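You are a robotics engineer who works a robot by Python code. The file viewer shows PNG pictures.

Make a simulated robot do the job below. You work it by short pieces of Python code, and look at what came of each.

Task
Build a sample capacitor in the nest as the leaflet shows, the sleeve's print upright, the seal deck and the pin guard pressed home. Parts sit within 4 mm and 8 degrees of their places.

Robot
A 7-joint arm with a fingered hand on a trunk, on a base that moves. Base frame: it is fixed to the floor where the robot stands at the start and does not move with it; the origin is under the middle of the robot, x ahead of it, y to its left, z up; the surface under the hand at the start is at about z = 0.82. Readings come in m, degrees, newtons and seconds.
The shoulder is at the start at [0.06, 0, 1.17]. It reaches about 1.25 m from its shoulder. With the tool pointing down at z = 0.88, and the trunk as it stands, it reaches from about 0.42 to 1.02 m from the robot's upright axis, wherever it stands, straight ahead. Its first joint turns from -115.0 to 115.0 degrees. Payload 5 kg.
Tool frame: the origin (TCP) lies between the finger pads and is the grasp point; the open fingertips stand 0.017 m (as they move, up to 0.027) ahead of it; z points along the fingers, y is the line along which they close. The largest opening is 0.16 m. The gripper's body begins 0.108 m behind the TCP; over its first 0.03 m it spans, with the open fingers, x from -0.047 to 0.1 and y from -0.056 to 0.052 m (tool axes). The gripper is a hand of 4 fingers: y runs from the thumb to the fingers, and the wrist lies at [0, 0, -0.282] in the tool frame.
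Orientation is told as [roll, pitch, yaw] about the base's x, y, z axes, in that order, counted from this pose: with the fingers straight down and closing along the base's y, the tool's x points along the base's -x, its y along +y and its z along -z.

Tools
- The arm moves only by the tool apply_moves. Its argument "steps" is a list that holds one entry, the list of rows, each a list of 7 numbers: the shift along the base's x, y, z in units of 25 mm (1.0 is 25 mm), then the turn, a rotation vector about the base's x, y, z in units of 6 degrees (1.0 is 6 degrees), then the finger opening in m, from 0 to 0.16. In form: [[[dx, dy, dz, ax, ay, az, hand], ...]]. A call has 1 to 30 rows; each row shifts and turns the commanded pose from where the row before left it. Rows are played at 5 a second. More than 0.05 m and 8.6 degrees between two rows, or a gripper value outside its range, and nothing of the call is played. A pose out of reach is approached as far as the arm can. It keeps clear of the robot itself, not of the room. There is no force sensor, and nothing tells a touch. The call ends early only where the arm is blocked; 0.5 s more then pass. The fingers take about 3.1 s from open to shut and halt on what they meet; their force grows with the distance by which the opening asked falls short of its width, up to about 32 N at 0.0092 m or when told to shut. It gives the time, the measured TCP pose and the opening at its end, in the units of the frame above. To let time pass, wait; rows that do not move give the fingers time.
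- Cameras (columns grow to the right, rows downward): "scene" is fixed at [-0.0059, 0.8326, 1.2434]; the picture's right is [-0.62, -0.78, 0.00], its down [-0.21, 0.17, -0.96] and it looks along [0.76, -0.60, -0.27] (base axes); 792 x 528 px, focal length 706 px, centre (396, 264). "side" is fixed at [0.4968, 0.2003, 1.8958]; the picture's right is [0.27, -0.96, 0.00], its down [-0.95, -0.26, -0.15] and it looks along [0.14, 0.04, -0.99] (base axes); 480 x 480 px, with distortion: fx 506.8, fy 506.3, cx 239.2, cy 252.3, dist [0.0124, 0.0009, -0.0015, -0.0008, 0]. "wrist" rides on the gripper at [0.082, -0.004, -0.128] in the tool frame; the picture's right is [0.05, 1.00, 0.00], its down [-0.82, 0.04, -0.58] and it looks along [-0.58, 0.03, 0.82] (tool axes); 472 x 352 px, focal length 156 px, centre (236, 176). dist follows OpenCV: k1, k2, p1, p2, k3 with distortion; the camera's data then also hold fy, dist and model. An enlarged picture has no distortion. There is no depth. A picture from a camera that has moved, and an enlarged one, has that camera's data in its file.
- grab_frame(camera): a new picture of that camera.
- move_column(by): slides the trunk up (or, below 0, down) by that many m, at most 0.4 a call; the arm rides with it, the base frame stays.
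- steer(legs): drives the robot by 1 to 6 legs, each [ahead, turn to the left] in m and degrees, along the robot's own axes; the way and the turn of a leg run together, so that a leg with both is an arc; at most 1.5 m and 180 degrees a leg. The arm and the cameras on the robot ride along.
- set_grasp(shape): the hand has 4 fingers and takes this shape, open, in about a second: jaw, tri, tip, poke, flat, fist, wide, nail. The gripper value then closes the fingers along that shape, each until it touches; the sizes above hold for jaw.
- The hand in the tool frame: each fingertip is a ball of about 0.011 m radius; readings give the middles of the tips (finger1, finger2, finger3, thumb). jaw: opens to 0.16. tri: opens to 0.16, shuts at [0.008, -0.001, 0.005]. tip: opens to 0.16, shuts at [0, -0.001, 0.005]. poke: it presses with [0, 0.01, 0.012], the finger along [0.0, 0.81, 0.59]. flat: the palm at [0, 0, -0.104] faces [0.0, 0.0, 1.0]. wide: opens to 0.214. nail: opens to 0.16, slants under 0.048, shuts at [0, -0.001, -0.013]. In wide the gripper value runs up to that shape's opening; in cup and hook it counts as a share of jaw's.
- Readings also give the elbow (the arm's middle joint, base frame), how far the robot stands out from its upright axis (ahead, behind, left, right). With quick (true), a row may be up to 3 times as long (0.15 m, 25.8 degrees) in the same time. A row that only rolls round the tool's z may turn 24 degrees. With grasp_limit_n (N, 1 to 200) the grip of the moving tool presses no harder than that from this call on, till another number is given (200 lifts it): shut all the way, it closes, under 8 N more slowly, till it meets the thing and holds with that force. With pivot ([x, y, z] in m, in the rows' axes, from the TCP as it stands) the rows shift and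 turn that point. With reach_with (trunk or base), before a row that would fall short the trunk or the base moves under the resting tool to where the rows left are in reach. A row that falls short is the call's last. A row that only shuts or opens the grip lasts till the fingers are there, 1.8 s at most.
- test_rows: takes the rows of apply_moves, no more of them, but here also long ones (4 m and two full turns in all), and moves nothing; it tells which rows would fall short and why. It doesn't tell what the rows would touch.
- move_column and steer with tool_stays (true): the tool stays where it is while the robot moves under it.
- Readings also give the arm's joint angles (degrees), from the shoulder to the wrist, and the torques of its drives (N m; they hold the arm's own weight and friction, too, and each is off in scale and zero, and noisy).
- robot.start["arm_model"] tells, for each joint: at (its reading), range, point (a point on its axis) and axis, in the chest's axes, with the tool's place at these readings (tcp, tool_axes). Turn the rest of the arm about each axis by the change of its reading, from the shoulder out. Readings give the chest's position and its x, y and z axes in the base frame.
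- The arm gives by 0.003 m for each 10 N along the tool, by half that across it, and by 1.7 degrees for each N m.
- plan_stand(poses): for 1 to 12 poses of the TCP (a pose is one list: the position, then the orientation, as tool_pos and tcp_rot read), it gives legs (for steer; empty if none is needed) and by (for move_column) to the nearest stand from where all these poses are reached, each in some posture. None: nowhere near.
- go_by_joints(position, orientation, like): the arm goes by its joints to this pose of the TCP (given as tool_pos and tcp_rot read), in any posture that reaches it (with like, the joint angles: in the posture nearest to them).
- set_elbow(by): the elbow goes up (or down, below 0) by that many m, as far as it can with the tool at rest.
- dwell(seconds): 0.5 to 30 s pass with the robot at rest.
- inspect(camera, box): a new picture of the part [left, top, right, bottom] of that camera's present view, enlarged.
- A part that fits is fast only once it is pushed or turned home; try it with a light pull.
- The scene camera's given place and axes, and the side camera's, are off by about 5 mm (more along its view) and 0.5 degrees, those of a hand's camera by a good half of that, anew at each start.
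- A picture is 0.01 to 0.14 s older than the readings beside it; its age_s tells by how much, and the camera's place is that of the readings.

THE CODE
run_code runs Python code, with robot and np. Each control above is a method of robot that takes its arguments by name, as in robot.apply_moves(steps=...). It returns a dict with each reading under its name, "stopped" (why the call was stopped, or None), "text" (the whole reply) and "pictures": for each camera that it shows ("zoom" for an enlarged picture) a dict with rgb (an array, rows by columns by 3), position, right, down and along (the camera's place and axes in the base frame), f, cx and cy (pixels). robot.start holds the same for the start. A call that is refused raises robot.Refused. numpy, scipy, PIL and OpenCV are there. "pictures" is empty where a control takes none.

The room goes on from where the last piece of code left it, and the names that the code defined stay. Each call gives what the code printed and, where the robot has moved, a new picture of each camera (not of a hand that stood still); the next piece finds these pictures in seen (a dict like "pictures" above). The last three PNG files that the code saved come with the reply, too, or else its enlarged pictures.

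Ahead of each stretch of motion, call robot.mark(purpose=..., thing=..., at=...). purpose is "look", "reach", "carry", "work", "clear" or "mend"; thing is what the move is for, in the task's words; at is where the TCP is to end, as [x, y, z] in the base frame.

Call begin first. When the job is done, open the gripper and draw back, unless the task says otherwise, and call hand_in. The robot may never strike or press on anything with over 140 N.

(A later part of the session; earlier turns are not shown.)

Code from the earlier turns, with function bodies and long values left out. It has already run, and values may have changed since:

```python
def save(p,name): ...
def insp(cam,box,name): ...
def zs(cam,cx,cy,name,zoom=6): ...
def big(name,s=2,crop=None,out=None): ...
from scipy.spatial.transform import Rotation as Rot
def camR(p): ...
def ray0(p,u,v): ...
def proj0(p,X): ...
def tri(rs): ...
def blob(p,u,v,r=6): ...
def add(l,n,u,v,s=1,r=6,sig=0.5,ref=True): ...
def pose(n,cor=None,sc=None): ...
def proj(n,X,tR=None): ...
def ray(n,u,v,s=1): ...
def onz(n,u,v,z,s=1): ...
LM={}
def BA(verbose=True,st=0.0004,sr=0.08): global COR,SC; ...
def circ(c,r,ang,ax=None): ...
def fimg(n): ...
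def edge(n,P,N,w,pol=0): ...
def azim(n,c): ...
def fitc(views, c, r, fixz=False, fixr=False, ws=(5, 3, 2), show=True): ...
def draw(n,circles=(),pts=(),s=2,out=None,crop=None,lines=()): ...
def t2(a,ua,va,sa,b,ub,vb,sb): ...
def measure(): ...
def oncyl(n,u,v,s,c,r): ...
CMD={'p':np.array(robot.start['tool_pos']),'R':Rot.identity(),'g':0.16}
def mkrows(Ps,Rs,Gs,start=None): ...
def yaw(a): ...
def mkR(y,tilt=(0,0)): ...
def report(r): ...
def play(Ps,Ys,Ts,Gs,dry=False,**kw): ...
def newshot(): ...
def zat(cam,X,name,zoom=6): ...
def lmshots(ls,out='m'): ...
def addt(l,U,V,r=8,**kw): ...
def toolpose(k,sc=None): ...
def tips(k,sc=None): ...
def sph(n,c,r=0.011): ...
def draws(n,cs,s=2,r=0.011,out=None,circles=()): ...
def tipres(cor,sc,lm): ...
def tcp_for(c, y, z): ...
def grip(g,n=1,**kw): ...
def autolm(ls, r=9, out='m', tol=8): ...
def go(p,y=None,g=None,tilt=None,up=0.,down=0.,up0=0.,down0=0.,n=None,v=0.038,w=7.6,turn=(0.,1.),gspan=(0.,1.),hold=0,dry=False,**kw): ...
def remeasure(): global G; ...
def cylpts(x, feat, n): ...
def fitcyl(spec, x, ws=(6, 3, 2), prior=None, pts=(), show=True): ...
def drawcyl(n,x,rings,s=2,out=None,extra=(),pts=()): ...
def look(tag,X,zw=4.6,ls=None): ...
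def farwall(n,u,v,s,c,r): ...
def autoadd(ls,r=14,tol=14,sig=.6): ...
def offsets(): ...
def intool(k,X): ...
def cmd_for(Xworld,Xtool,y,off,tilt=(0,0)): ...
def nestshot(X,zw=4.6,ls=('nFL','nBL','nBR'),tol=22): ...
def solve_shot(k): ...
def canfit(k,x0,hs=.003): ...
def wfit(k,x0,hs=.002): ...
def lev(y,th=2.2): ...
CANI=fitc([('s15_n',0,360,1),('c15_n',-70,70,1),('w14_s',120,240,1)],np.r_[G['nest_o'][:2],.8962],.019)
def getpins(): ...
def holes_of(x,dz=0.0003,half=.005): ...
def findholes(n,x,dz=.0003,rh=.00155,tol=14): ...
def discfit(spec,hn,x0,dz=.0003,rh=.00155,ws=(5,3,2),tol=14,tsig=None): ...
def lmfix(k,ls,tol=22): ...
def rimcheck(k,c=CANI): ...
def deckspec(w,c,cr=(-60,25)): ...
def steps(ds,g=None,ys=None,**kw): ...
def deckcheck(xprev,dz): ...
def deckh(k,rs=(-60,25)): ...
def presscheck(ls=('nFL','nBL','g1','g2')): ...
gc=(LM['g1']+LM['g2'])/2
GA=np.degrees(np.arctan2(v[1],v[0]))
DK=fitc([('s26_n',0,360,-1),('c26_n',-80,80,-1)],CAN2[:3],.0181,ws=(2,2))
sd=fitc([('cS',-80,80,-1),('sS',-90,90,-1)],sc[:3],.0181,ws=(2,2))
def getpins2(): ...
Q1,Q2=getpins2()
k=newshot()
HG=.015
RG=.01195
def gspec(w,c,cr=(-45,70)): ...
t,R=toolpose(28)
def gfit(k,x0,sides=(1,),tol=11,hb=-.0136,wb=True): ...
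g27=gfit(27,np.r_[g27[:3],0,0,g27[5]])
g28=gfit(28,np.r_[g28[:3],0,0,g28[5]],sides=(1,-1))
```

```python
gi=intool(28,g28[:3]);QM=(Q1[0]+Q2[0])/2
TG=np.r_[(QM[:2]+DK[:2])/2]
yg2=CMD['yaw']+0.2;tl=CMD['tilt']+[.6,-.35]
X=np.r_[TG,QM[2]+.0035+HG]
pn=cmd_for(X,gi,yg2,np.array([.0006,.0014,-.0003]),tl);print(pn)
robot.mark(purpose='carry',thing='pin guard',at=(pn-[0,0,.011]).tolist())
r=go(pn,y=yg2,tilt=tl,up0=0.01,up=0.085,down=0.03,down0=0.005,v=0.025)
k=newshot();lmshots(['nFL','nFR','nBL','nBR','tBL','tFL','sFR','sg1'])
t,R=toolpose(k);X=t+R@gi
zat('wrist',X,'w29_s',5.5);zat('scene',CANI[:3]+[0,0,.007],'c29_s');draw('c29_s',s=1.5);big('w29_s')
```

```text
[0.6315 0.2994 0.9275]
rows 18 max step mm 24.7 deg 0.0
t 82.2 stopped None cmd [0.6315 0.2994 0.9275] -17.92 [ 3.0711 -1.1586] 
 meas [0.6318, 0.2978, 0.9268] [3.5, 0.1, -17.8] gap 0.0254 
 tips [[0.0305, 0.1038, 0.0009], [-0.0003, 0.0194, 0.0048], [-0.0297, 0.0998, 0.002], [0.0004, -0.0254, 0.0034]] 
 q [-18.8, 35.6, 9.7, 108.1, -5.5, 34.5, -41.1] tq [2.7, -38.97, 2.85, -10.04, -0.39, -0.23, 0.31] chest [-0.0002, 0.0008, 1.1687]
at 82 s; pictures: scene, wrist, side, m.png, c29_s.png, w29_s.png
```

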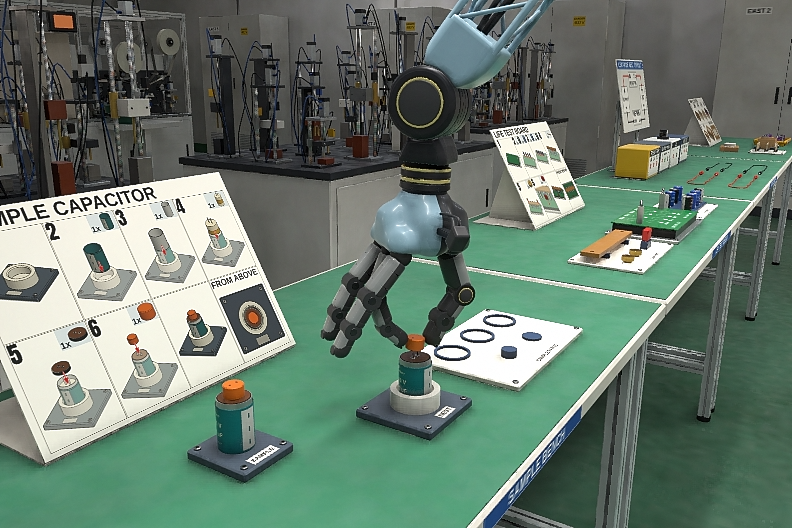

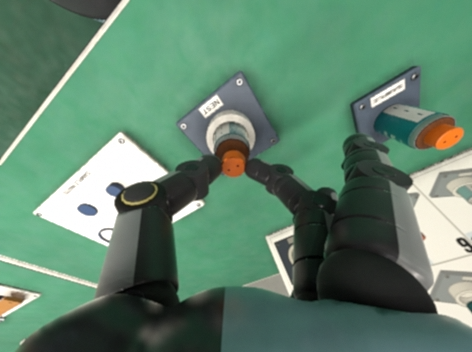

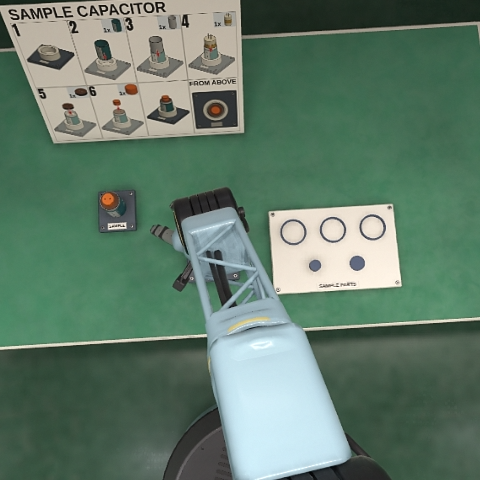

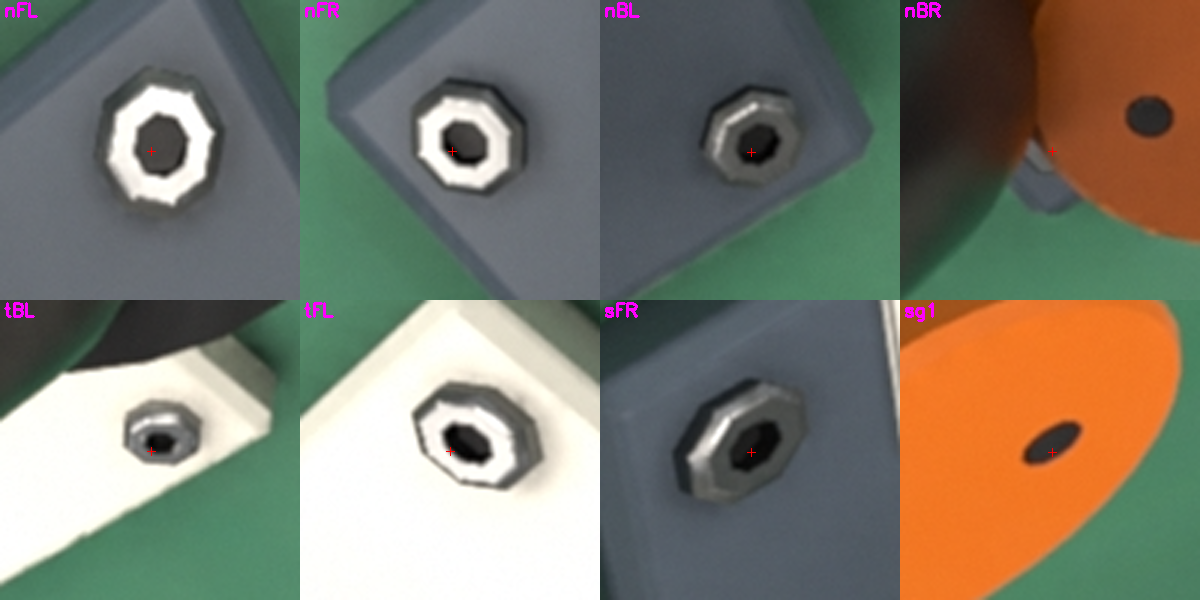

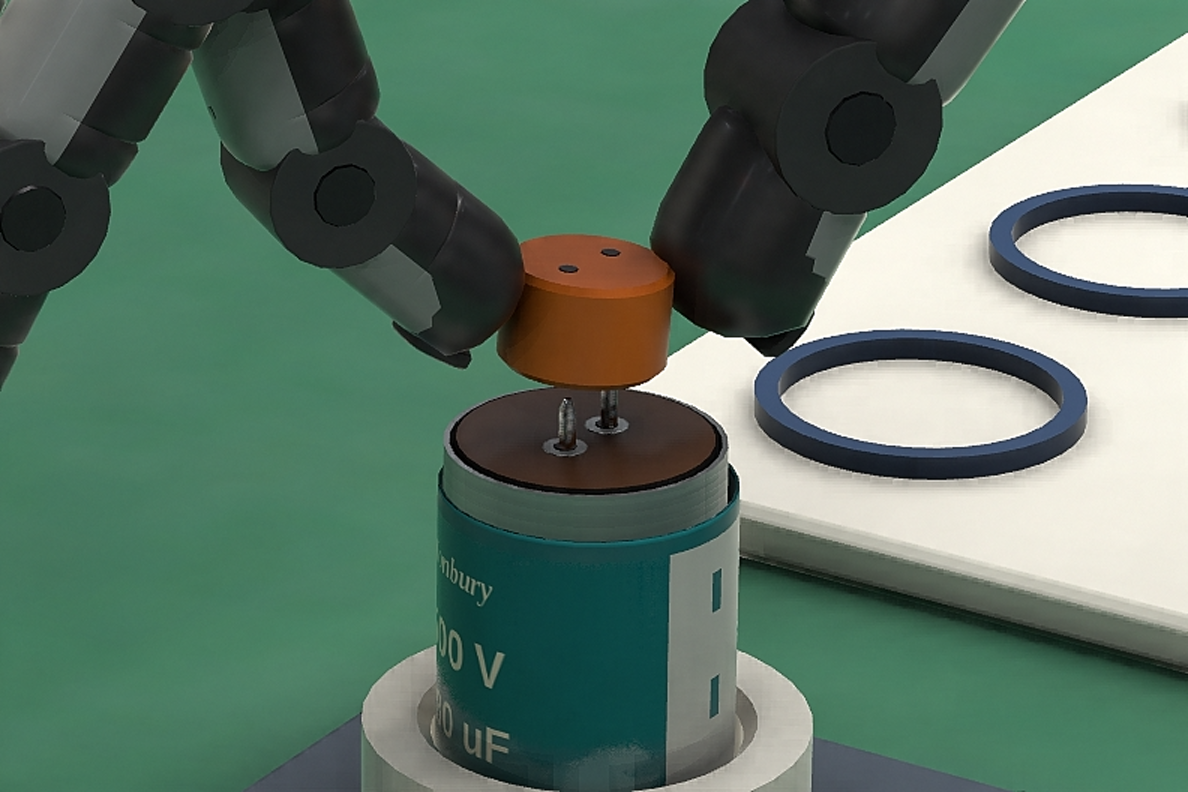

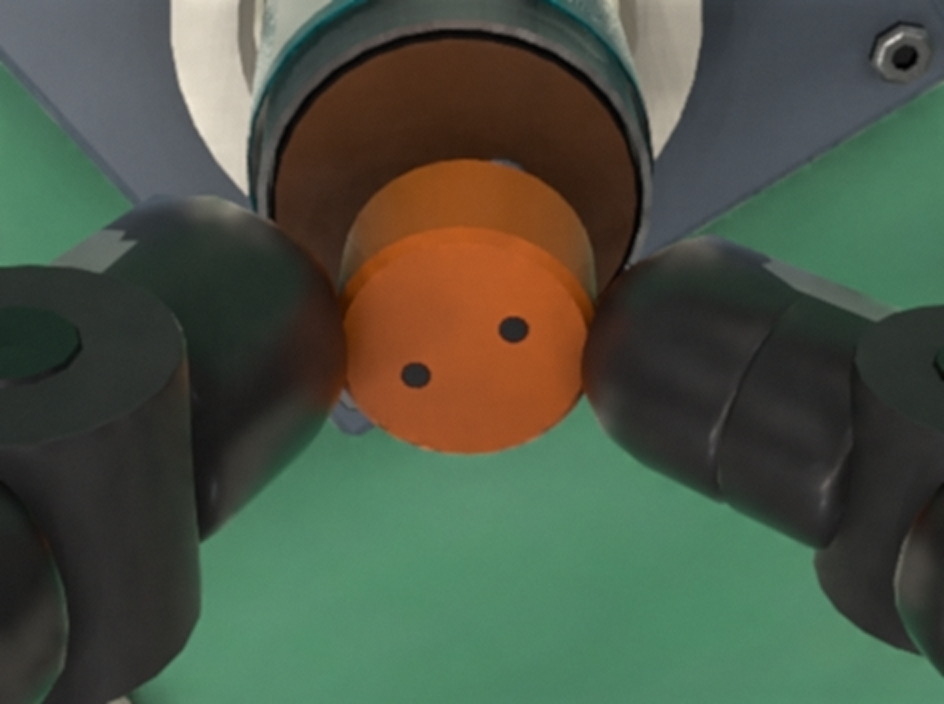

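```python
GL=['nFL','nFR','nBL','tBL','tFL','sFR']
lmfix(29,GL)
def greport(x):
    b=cylpts(x,('c',-HG,0,np.zeros(1)),'scene')[0]
    print('  bottom - pins mid',(b-QM)*1e3,'top - pins mid',(x[:3]-QM)*1e3,'bottom above deck',(b[2]-DK[2])*1e3)
t,R=toolpose(29);g29=gfit(29,np.r_[t+R@gi,0,0,g28[5]],sides=(1,-1));greport(g29)
a=fitc([('w29_s',-80,80,-1)],DK[:3],DK[3],fixr=True,fixz=True,ws=(3,2));print((a-DK)*1e3)
drawcyl('c29_s',g29,[(0,.011),(-.0136,RG)],1.5)
```

```text
nFL shift 3.3 -1.8 dia 3.58
nFR shift 4.3 -2.6 dia 3.47
nBL shift 2.3 -2.8 dia 3.55
tBL shift 3.0 -3.0 dia 3.16
tFL shift 5.8 -2.6 dia 3.41
sFR shift 0.9 -1.9 dia 3.54
shot 29 res [ 0.3  0.   0.1  0.2 -0.2  0.5 -0.1 -0.1 -0.2 -0.1 -0.1 -0.4] real-cmd [ 0.0012 -1.0993  0.7388]
bottom [0.6305 0.2959 0.9227] tilt deg [4.7067 0.448 ]
  res [(4, 1.01, 0.38), (3, -0.13, 0.96), (29, 1.6, 0.15), (40, 0.01, 0.14)]
  miss mm [np.float64(0.04), np.float64(0.01)] pitch 9.98 dz -0.62 yaw -75.89
  in tool [ 0.1709 -2.9211  5.3525] axis in tool deg [-1.7064 -0.9246] yaw-tool -148.07418074503644
  bottom - pins mid [0.5578 0.8428 3.6926] top - pins mid [ 0.675  -0.388  18.6415] bottom above deck 11.13341565822723
c [0.63   0.2964 0.8967] dia 36.15 med res 0.18 56
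[-0.098  -0.0139  0.      0.    ]
at 82 s; pictures: m.png, c29_s.png
```

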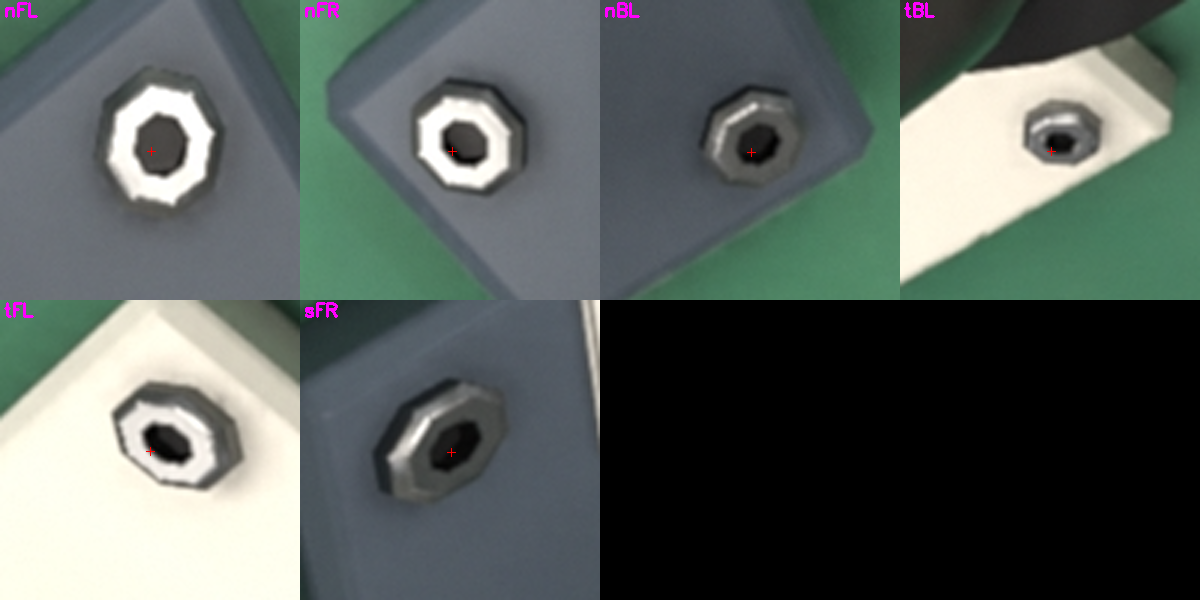

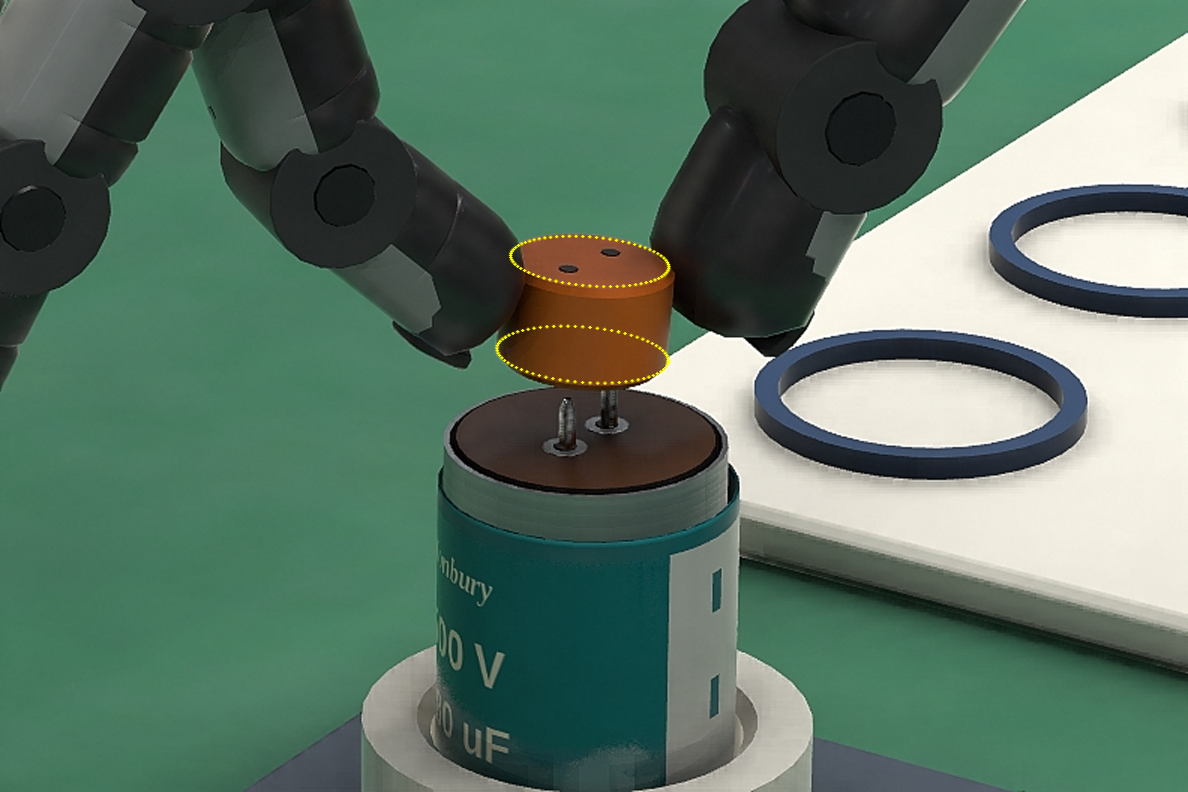

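```python
gi=intool(29,g29[:3]);tl=CMD['tilt']+[-4.0,-.2]
pn=cmd_for(np.r_[TG,QM[2]+.0016+HG],gi,CMD['yaw'],np.array([0,.0011,-.00074]),tl);print((pn-CMD['p'])*1e3)
r=go(pn,tilt=tl,n=4)
def gcheck(xp,sides=(1,-1),wb=True):
    global gi
    k=newshot();lmfix(k,GL);t,R=toolpose(k);X=t+R@gi
    zat('wrist',X,'w%d_s'%k,5.5);zat('scene',CANI[:3]+[0,0,.007],'c%d_s'%k)
    x=gfit(k,np.r_[X,xp[3:]],sides=sides,wb=wb);greport(x);gi=intool(k,x[:3])
    draw('c%d_s'%k,s=1.5);big('w%d_s'%k);return x
g30=gcheck(np.r_[g29[:3],0,0,g29[5]])
```

```text
[-0.573   0.8422 -2.2282]
rows 4 max step mm 0.8 deg 1.2
t 83.3 stopped None cmd [0.6309 0.3003 0.9253] -17.92 [-0.9289 -1.3586] 
 meas [0.6306, 0.2998, 0.925] [-0.7, -1.6, -17.8] gap 0.0245 
 tips [[0.0305, 0.1038, 0.0009], [-0.0003, 0.0194, 0.0048], [-0.0297, 0.0998, 0.002], [-0.0001, -0.0235, 0.0032]] 
 q [-23.5, 36.1, 6.3, 106.9, -8.8, 36.8, -36.7] tq [2.52, -40.21, 1.84, -9.61, -0.56, -0.09, 0.33] chest [-0.0001, 0.0007, 1.1687]
nFL shift 4.7 1.4 dia 3.64
nFR shift 2.9 2.0 dia 3.49
nBL shift 4.3 1.7 dia 3.56
tBL shift 2.6 2.3 dia 3.16
tFL shift 1.4 2.3 dia 3.43
sFR shift 5.8 2.2 dia 3.6
shot 30 res [-0.   0.3  0.2  0.1 -0.3  0.7 -0.8 -0.   0.4 -0.3  0.2 -0.7] real-cmd [-0.5918 -0.9755  0.639 ]
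bottom [0.6295 0.297  0.9204] tilt deg [-0.9415  0.4701]
  res [(4, 0.72, 0.12), (2, -0.52, 0.57), (29, 1.5, 0.06), (40, 0.04, 0.08)]
  miss mm [np.float64(0.03), np.float64(0.03)] pitch 10.0 dz 0.28 yaw -75.93
  in tool [ 0.1633 -2.3955  5.5501] axis in tool deg [-1.6637  0.3951] yaw-tool -148.13227432723022
  bottom - pins mid [-0.4108  0.4119  1.3075] top - pins mid [-0.2877  0.6583 16.305 ] bottom above deck 8.748371982793103
at 83 s; pictures: scene, wrist, side, m.png, c30_s.png, w30_s.png
```

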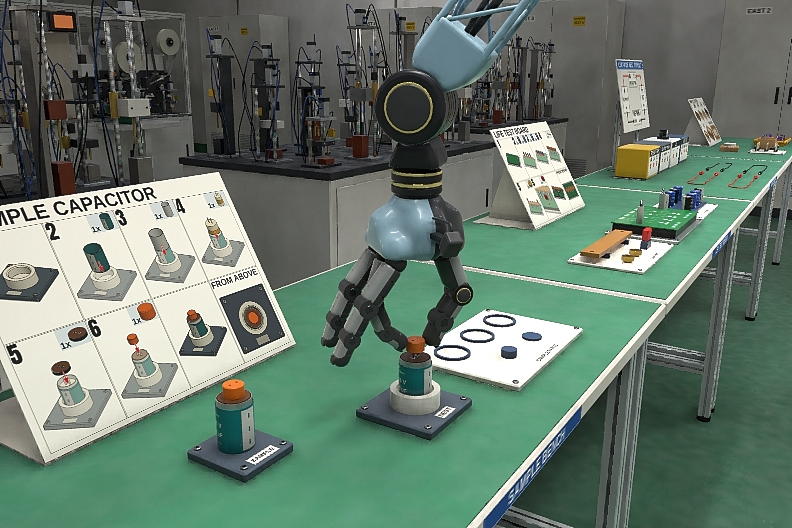

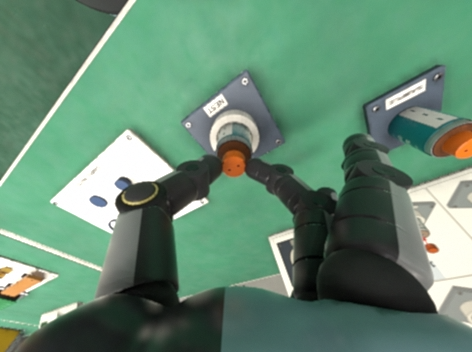

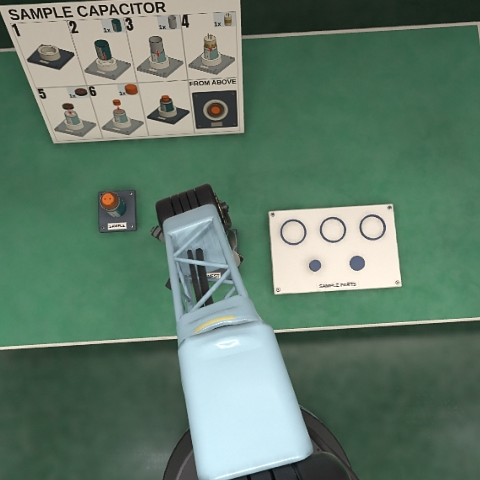

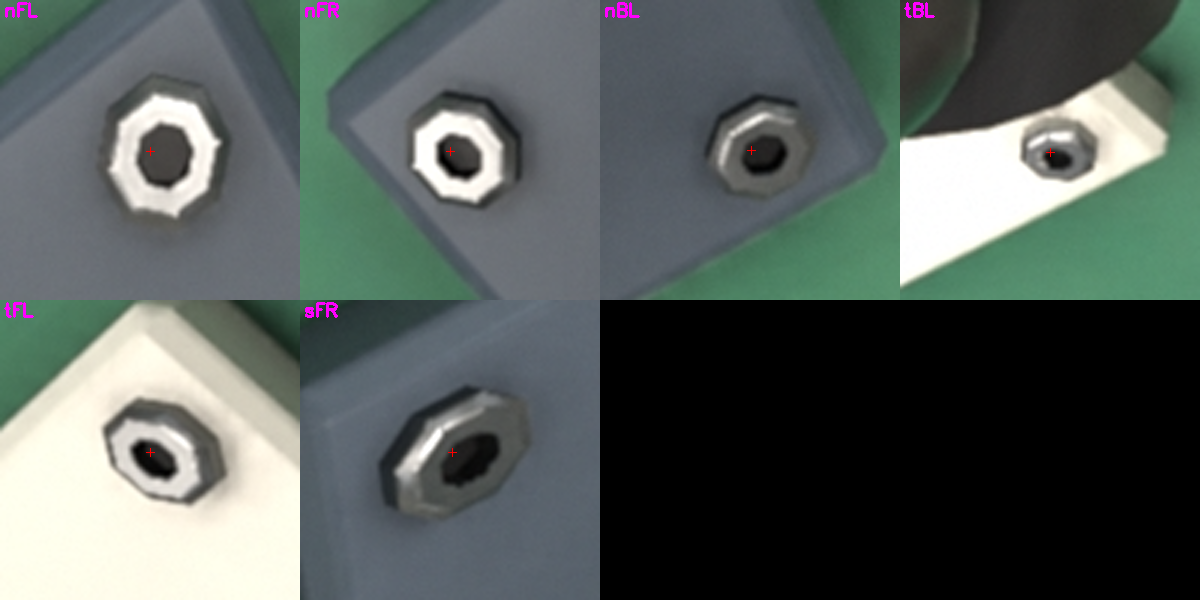

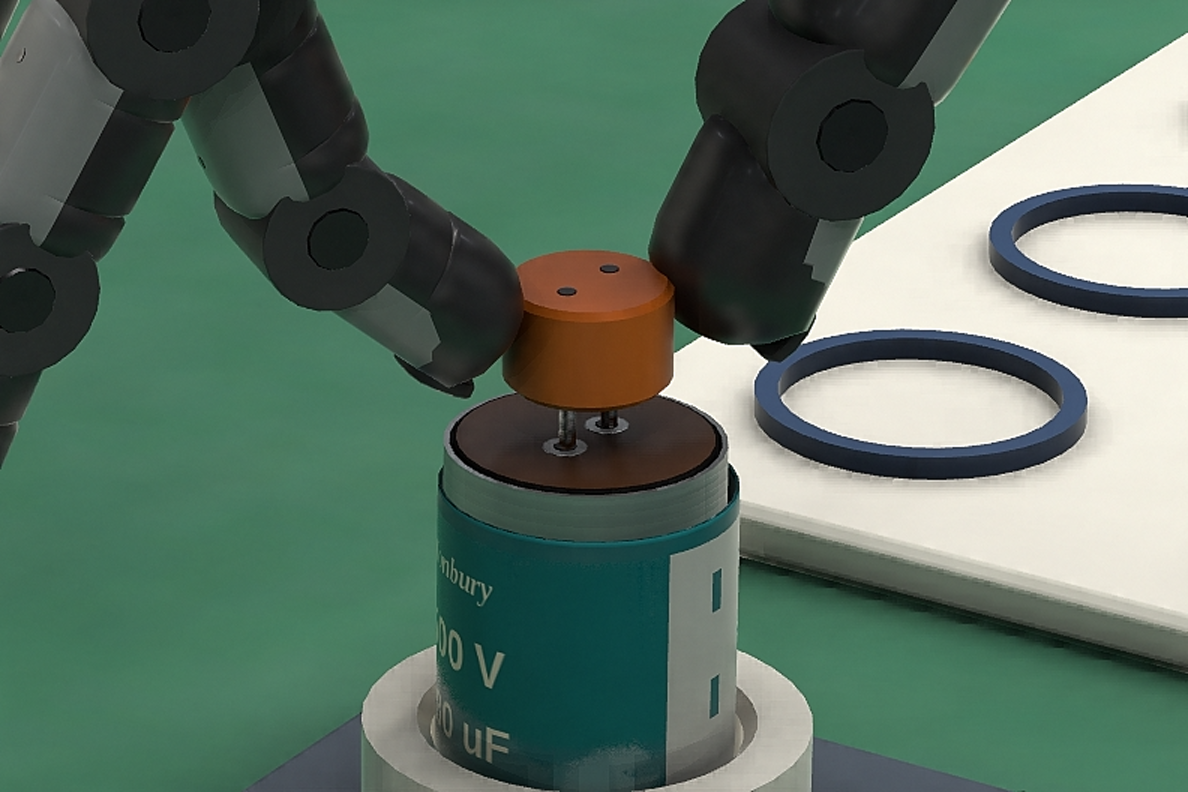

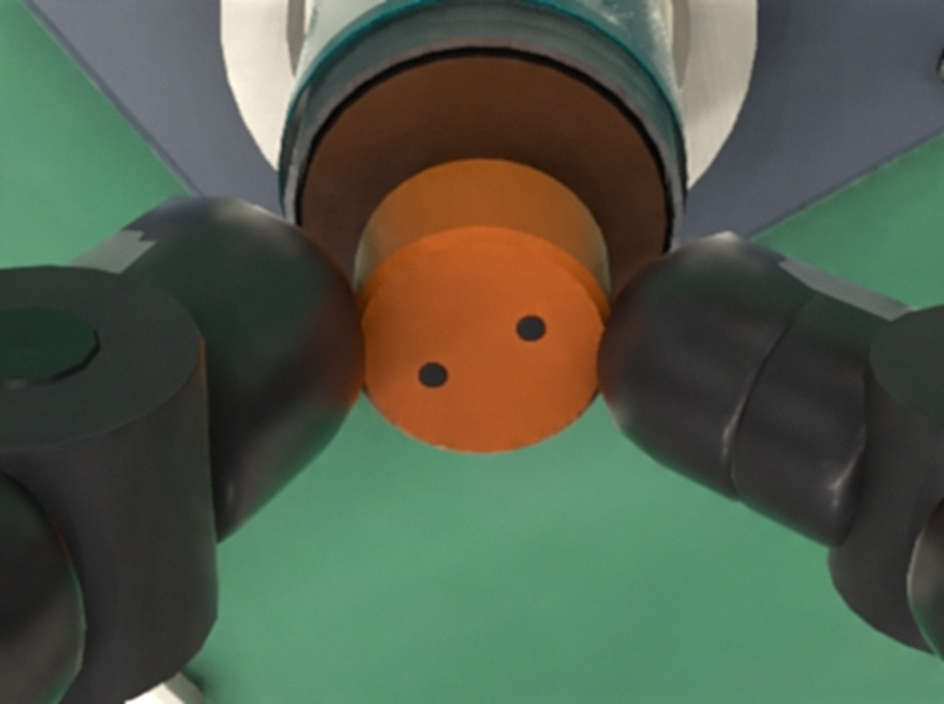

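```python
r=steps([[.45,-.4,-.4],[.5,-.4,-1.2],[.5,-.4,-2.2],[.5,-.45,-3.2]])
g31=gcheck(g30)
```

```text
rows 4 max step mm 1.0 deg 0.0
t 84.5 stopped None cmd [0.6314 0.2998 0.9221] -17.92 [-0.9289 -1.3586] 
 meas [0.6311, 0.2983, 0.9216] [-0.7, -1.6, -17.8] gap 0.0245 
 tips [[0.0305, 0.1038, 0.0009], [-0.0003, 0.0194, 0.0048], [-0.0297, 0.0998, 0.002], [-0.0001, -0.0235, 0.0032]] 
 q [-23.5, 36.4, 6.2, 106.9, -8.8, 36.5, -36.6] tq [2.3, -39.27, 2.29, -10.42, -0.45, 0.02, 0.3] chest [-0.0, 0.0007, 1.1687]
nFL shift 2.7 4.0 dia 3.64
nFR shift 2.9 3.6 dia 3.45
nBL shift 2.6 2.3 dia 3.58
tBL shift 2.7 1.9 dia 3.3
tFL shift 3.5 3.9 dia 3.39
sFR shift 2.3 2.7 dia 3.57
shot 31 res [ 0.2  0.1  0.2 -0.1 -0.4  0.7 -0.2  0.2 -0.  -0.4  0.  -0.4] real-cmd [-0.7725 -0.8515  0.576 ]
bottom [0.6298 0.2966 0.9171] tilt deg [-0.9251  0.3534]
  res [(4, 0.42, 0.07), (3, 0.06, 0.72), (29, 1.51, 0.06), (40, 0.05, 0.12)]
  miss mm [np.float64(0.04), np.float64(0.02)] pitch 9.99 dz 0.3 yaw -76.02
  in tool [ 0.1784 -2.3855  5.5456] axis in tool deg [-1.5928  0.3514] yaw-tool -148.24437992794802
  bottom - pins mid [-0.0679  0.1037 -1.9521] top - pins mid [ 0.0246  0.3459 13.0457] bottom above deck 5.4887614436137655
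at 84 s; pictures: scene, wrist, side, m.png, c31_s.png, w31_s.png
```

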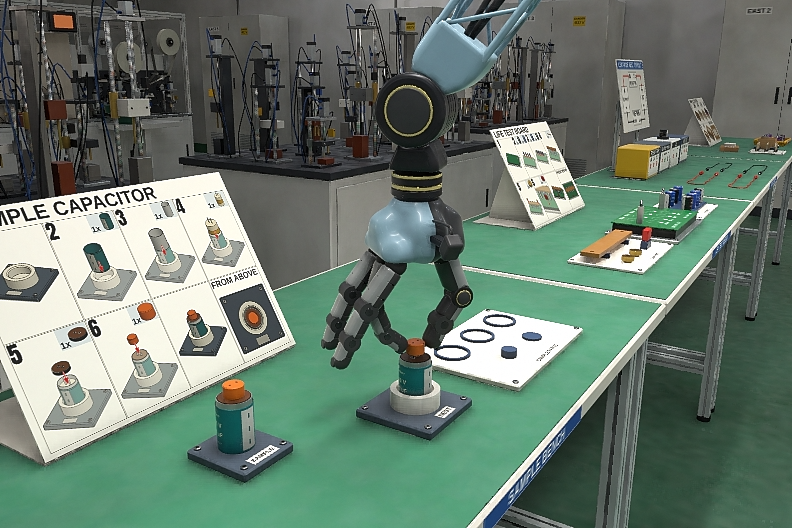

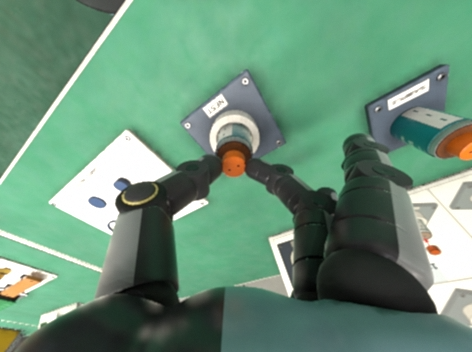

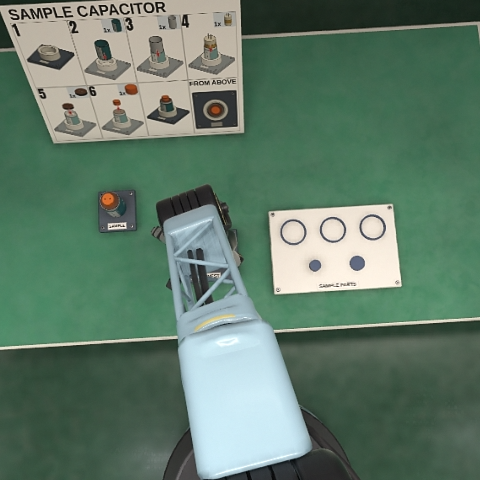

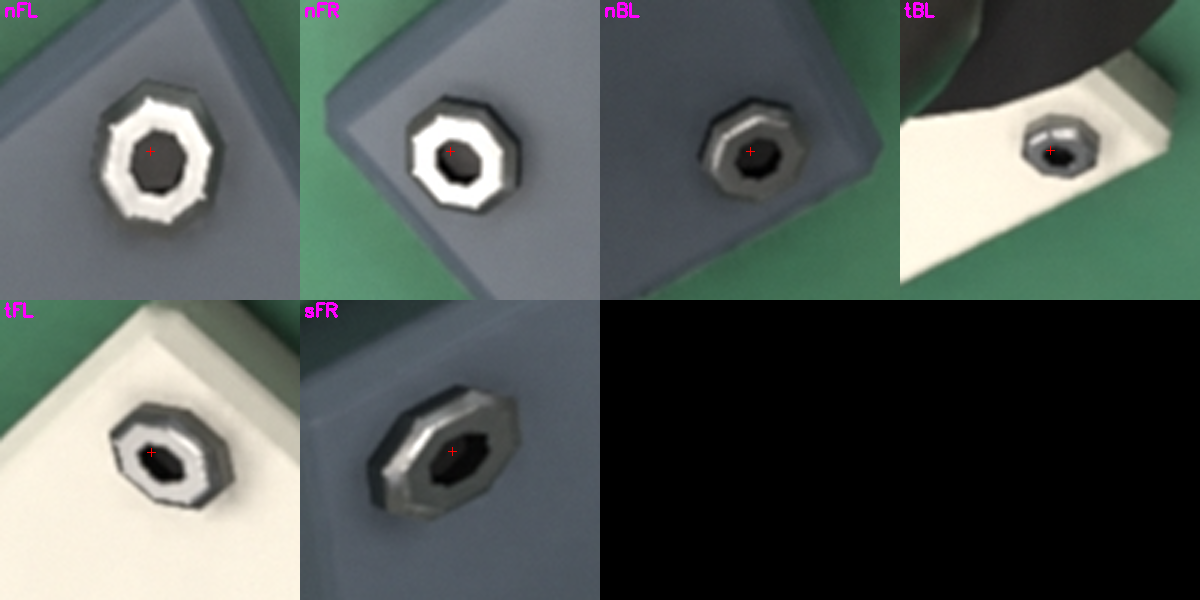

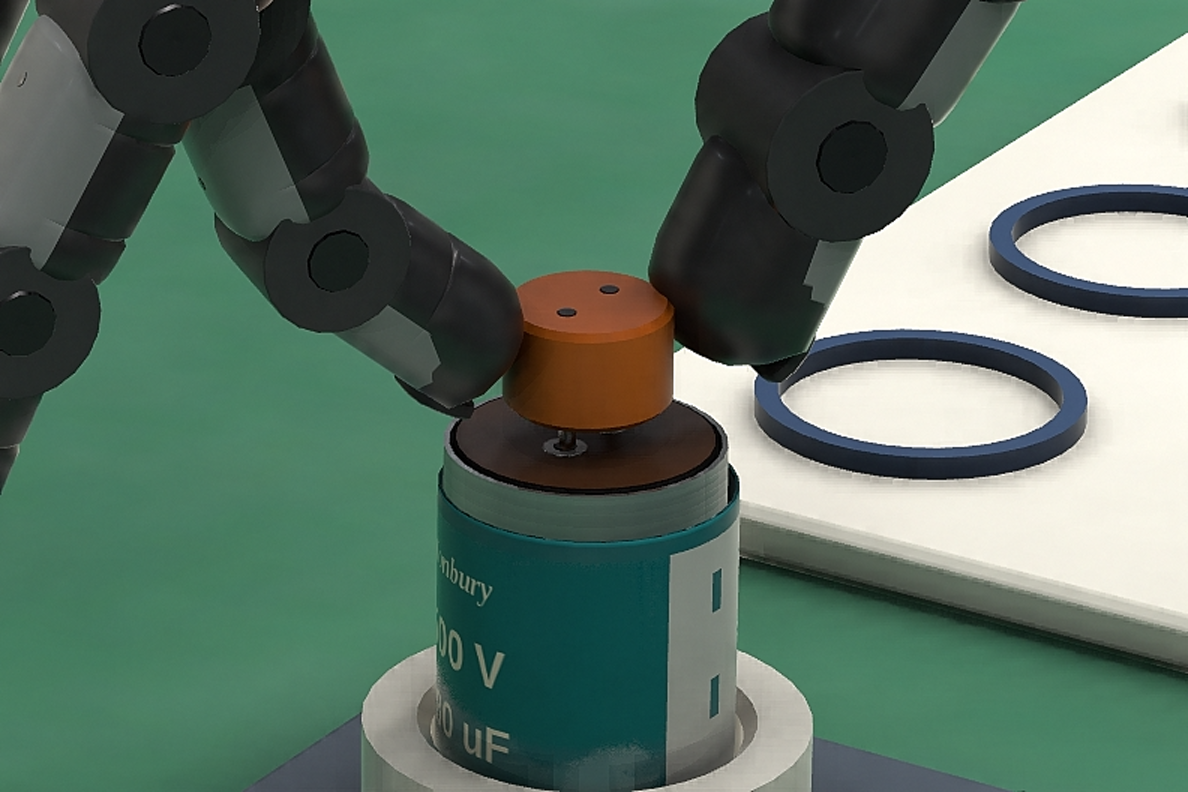

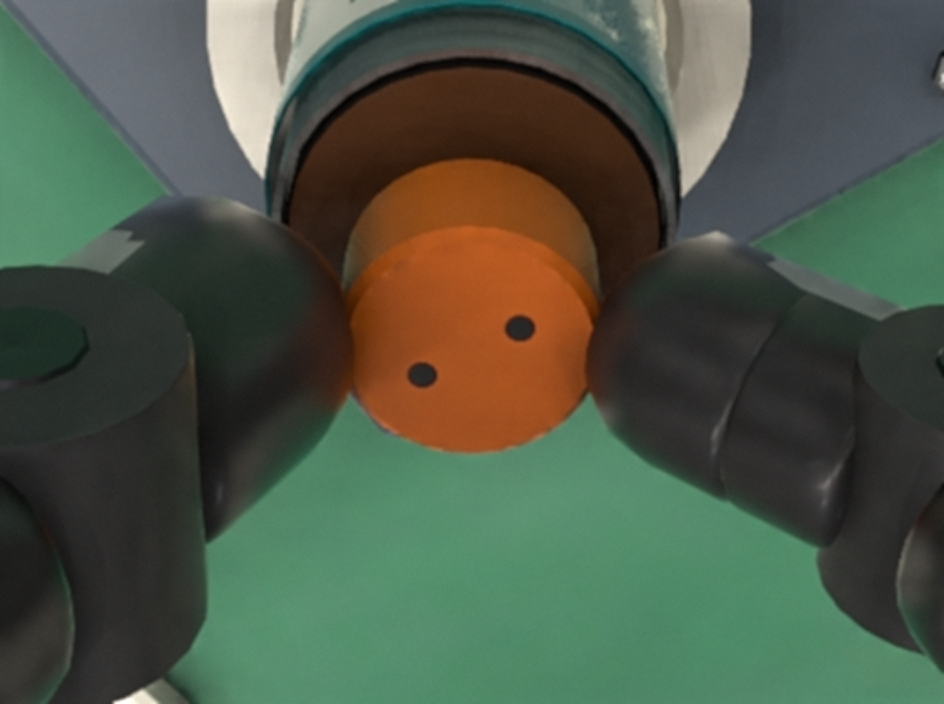

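```python
robot.mark(purpose='work',thing='pin guard',at=(CMD['p']+[0,0,-.007]).tolist())
r=steps([[.1,-.05,-1.2],[.2,-.1,-2.5],[.25,-.15,-3.8],[.3,-.15,-5],[.3,-.15,-6],[.3,-.15,-7]])
g32=gcheck(g31)
print('guard top - deck top',(g32[2]-DK[2])*1e3,'sample',(LM['sg1'][2]-sd[2])*1e3,'xy to deck',(g32[:2]-DK[:2])*1e3)
```

```text
rows 6 max step mm 1.3 deg 0.0
t 85.8 stopped None cmd [0.6317 0.2997 0.9151] -17.92 [-0.9289 -1.3586] 
 meas [0.6312, 0.2989, 0.9149] [-0.7, -1.6, -17.8] gap 0.0248 
 tips [[0.0305, 0.1038, 0.0009], [-0.0003, 0.0194, 0.0048], [-0.0297, 0.0998, 0.002], [-0.0001, -0.0235, 0.0032]] 
 q [-23.6, 36.9, 6.1, 107.0, -9.0, 35.9, -36.5] tq [1.61, -38.67, 2.04, -9.21, -0.47, -0.08, 0.37] chest [-0.0003, 0.0006, 1.1687]
nFL shift -2.2 -2.5 dia 3.64
nFR shift -2.4 -1.5 dia 3.51
nBL shift -1.0 -1.6 dia 3.57
tBL shift -1.1 -0.3 dia 3.11
tFL shift -2.5 -1.0 dia 3.42
sFR shift -0.1 -1.8 dia 3.6
shot 32 res [ 0.3  0.2  0.3  0.2 -0.3  0.5 -0.3 -0.2 -0.2 -0.2  0.  -0.5] real-cmd [-1.3382 -0.934   1.5914]
bottom [0.6296 0.2964 0.9122] tilt deg [-0.0238  1.3156]
  res [(4, 0.26, 0.05), (1, 0.48, 0.0), (29, 1.57, 0.08), (40, 0.08, 0.14)]
  miss mm [np.float64(0.02), np.float64(0.02)] pitch 10.0 dz 0.08 yaw -76.07
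  in tool [ 0.1228 -2.3661  4.4959] axis in tool deg [-2.8625 -0.1756] yaw-tool -148.28274333634954
  bottom - pins mid [-0.5435  0.1294 -6.8859] top - pins mid [-0.1991  0.1357  8.1102] bottom above deck 0.5549388058613269
guard top - deck top 15.550983500399296 sample 15.179239638328678 xy to deck [-0.474   0.0251]
at 86 s; pictures: scene, wrist, side, m.png, c32_s.png, w32_s.png
```

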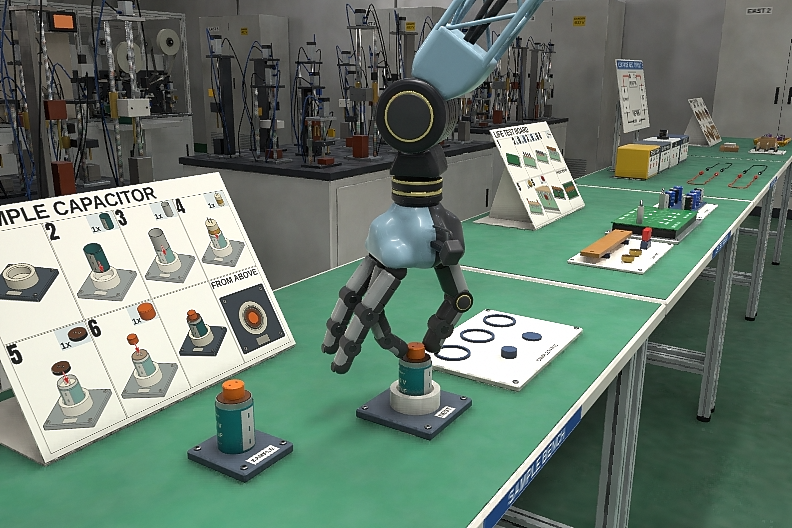

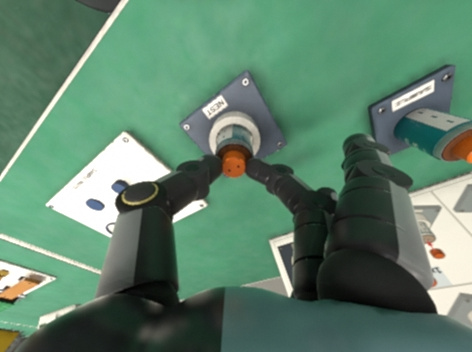

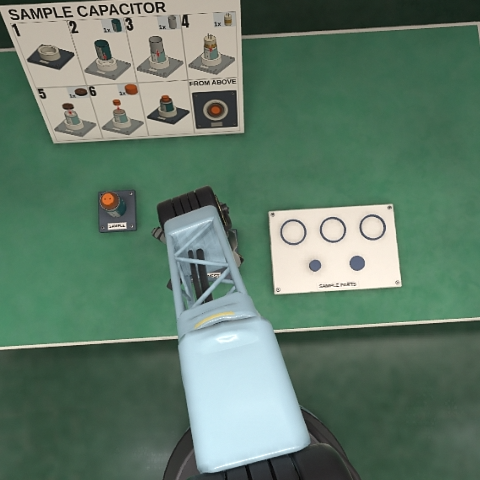

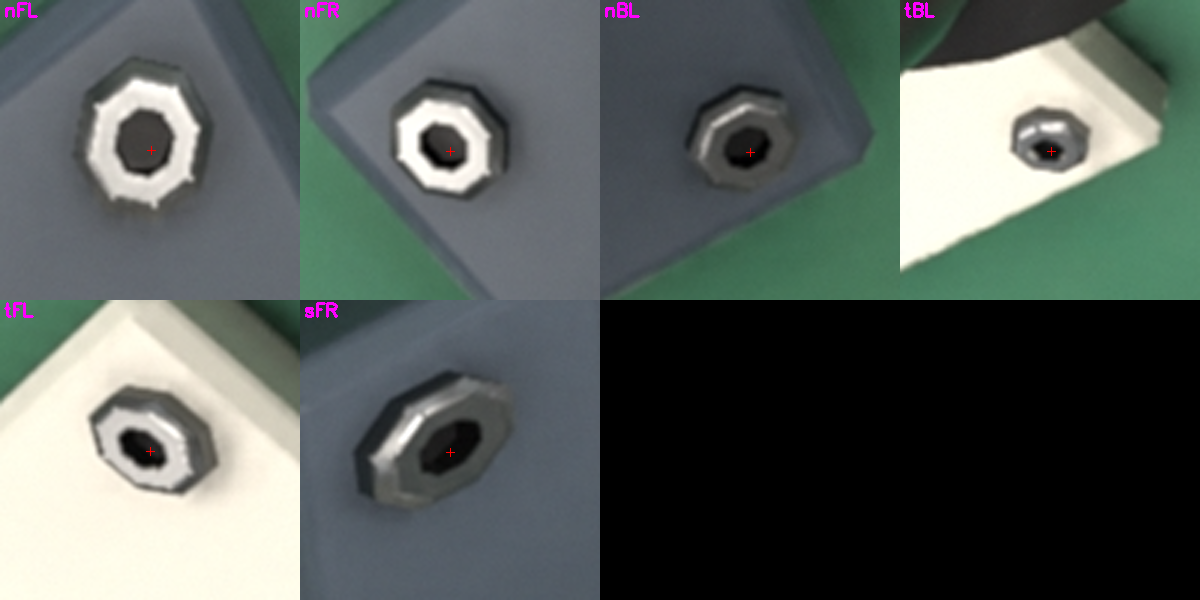

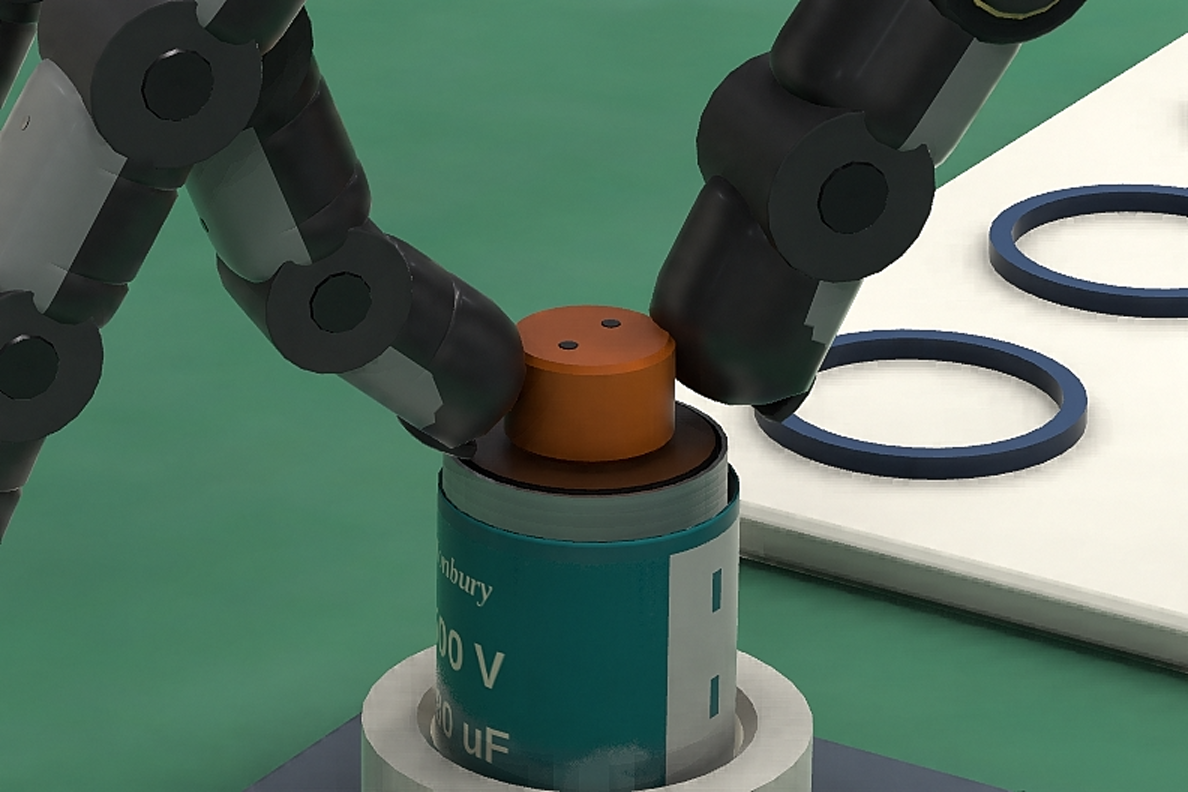

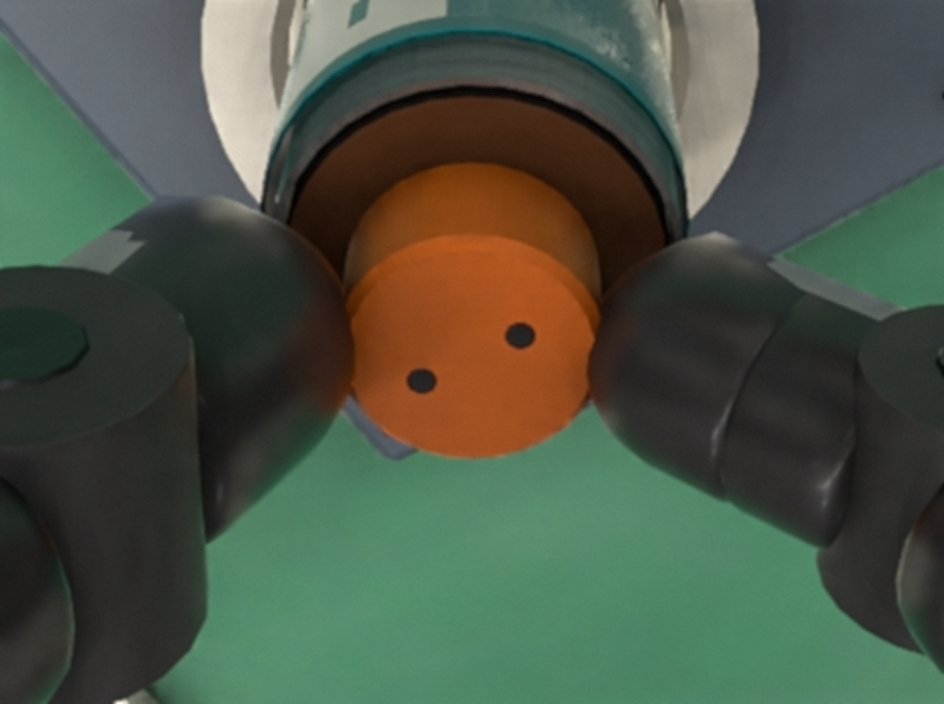

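```python
pp=cmd_for(np.r_[DK[:2],g32[2]+.0027],[0,-.0009,.0195],CMD['yaw'],np.array([.0007,.0010,-.0004]));print(pp)
robot.mark(purpose='reach',thing='pin guard',at=(pp-[0,0,.0027]).tolist())
p0=CMD['p'].copy();t0=CMD['tilt'].copy();f=[0,.15,.45,.8,1,1,1]
r=play([p0+(pp-p0)*a for a in f],[CMD['yaw']]*7,[t0*(1-a) for a in f],[.034,.034,.034,.034,.034,.031,.001],grasp_limit_n=200)
k=newshot();lmfix(k,['nFL','nFR','nBL','tFL','sFR'])
zat('wrist',DK[:3]+[0,0,.018],'w%d_s'%k,5.5);zat('scene',CANI[:3]+[0,0,.007],'c%d_s'%k)
draws('c33_s',tips(33),1.5);draws('w33_s',tips(33));print((tips(33)[[1,3]]-g32[:3])*1e3)
```

```text
[0.6311 0.2983 0.934 ]
rows 7 max step mm 6.6 deg 0.6
t 90.1 stopped None cmd [0.6311 0.2983 0.934 ] -17.92 [-0. -0.] 
 meas [0.6299, 0.2972, 0.9326] [-0.1, -0.2, -17.8] gap 0.0 
 tips [[0.03, 0.1156, -0.0071], [-0.0001, 0.0084, 0.005], [-0.0296, 0.1195, -0.0101], [0.0002, -0.009, 0.0026]] 
 q [-22.9, 35.6, 6.1, 106.6, -6.1, 38.2, -39.6] tq [1.89, -39.25, 2.36, -10.28, -0.44, -0.07, 0.38] chest [-0.0002, 0.0006, 1.169]
nFL shift 1.2 -10.1 dia 3.62
nFR shift 0.8 -8.0 dia 3.45
nBL shift 1.9 -8.1 dia 3.54
tFL shift 0.8 -7.1 dia 3.41
sFR shift 3.5 -9.4 dia 3.56
shot 33 res [ 0.4  0.1  0.2 -0.1 -0.2  0.7 -0.2 -0.2 -0.1 -0.3] real-cmd [-0.8293 -1.3194  0.4918]
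[[ 3.2866  8.4666 17.2729]
 [-2.3205 -8.0022 19.7119]]
at 90 s; pictures: scene, wrist, side, m.png, c33_s.png, w33_s.png
```

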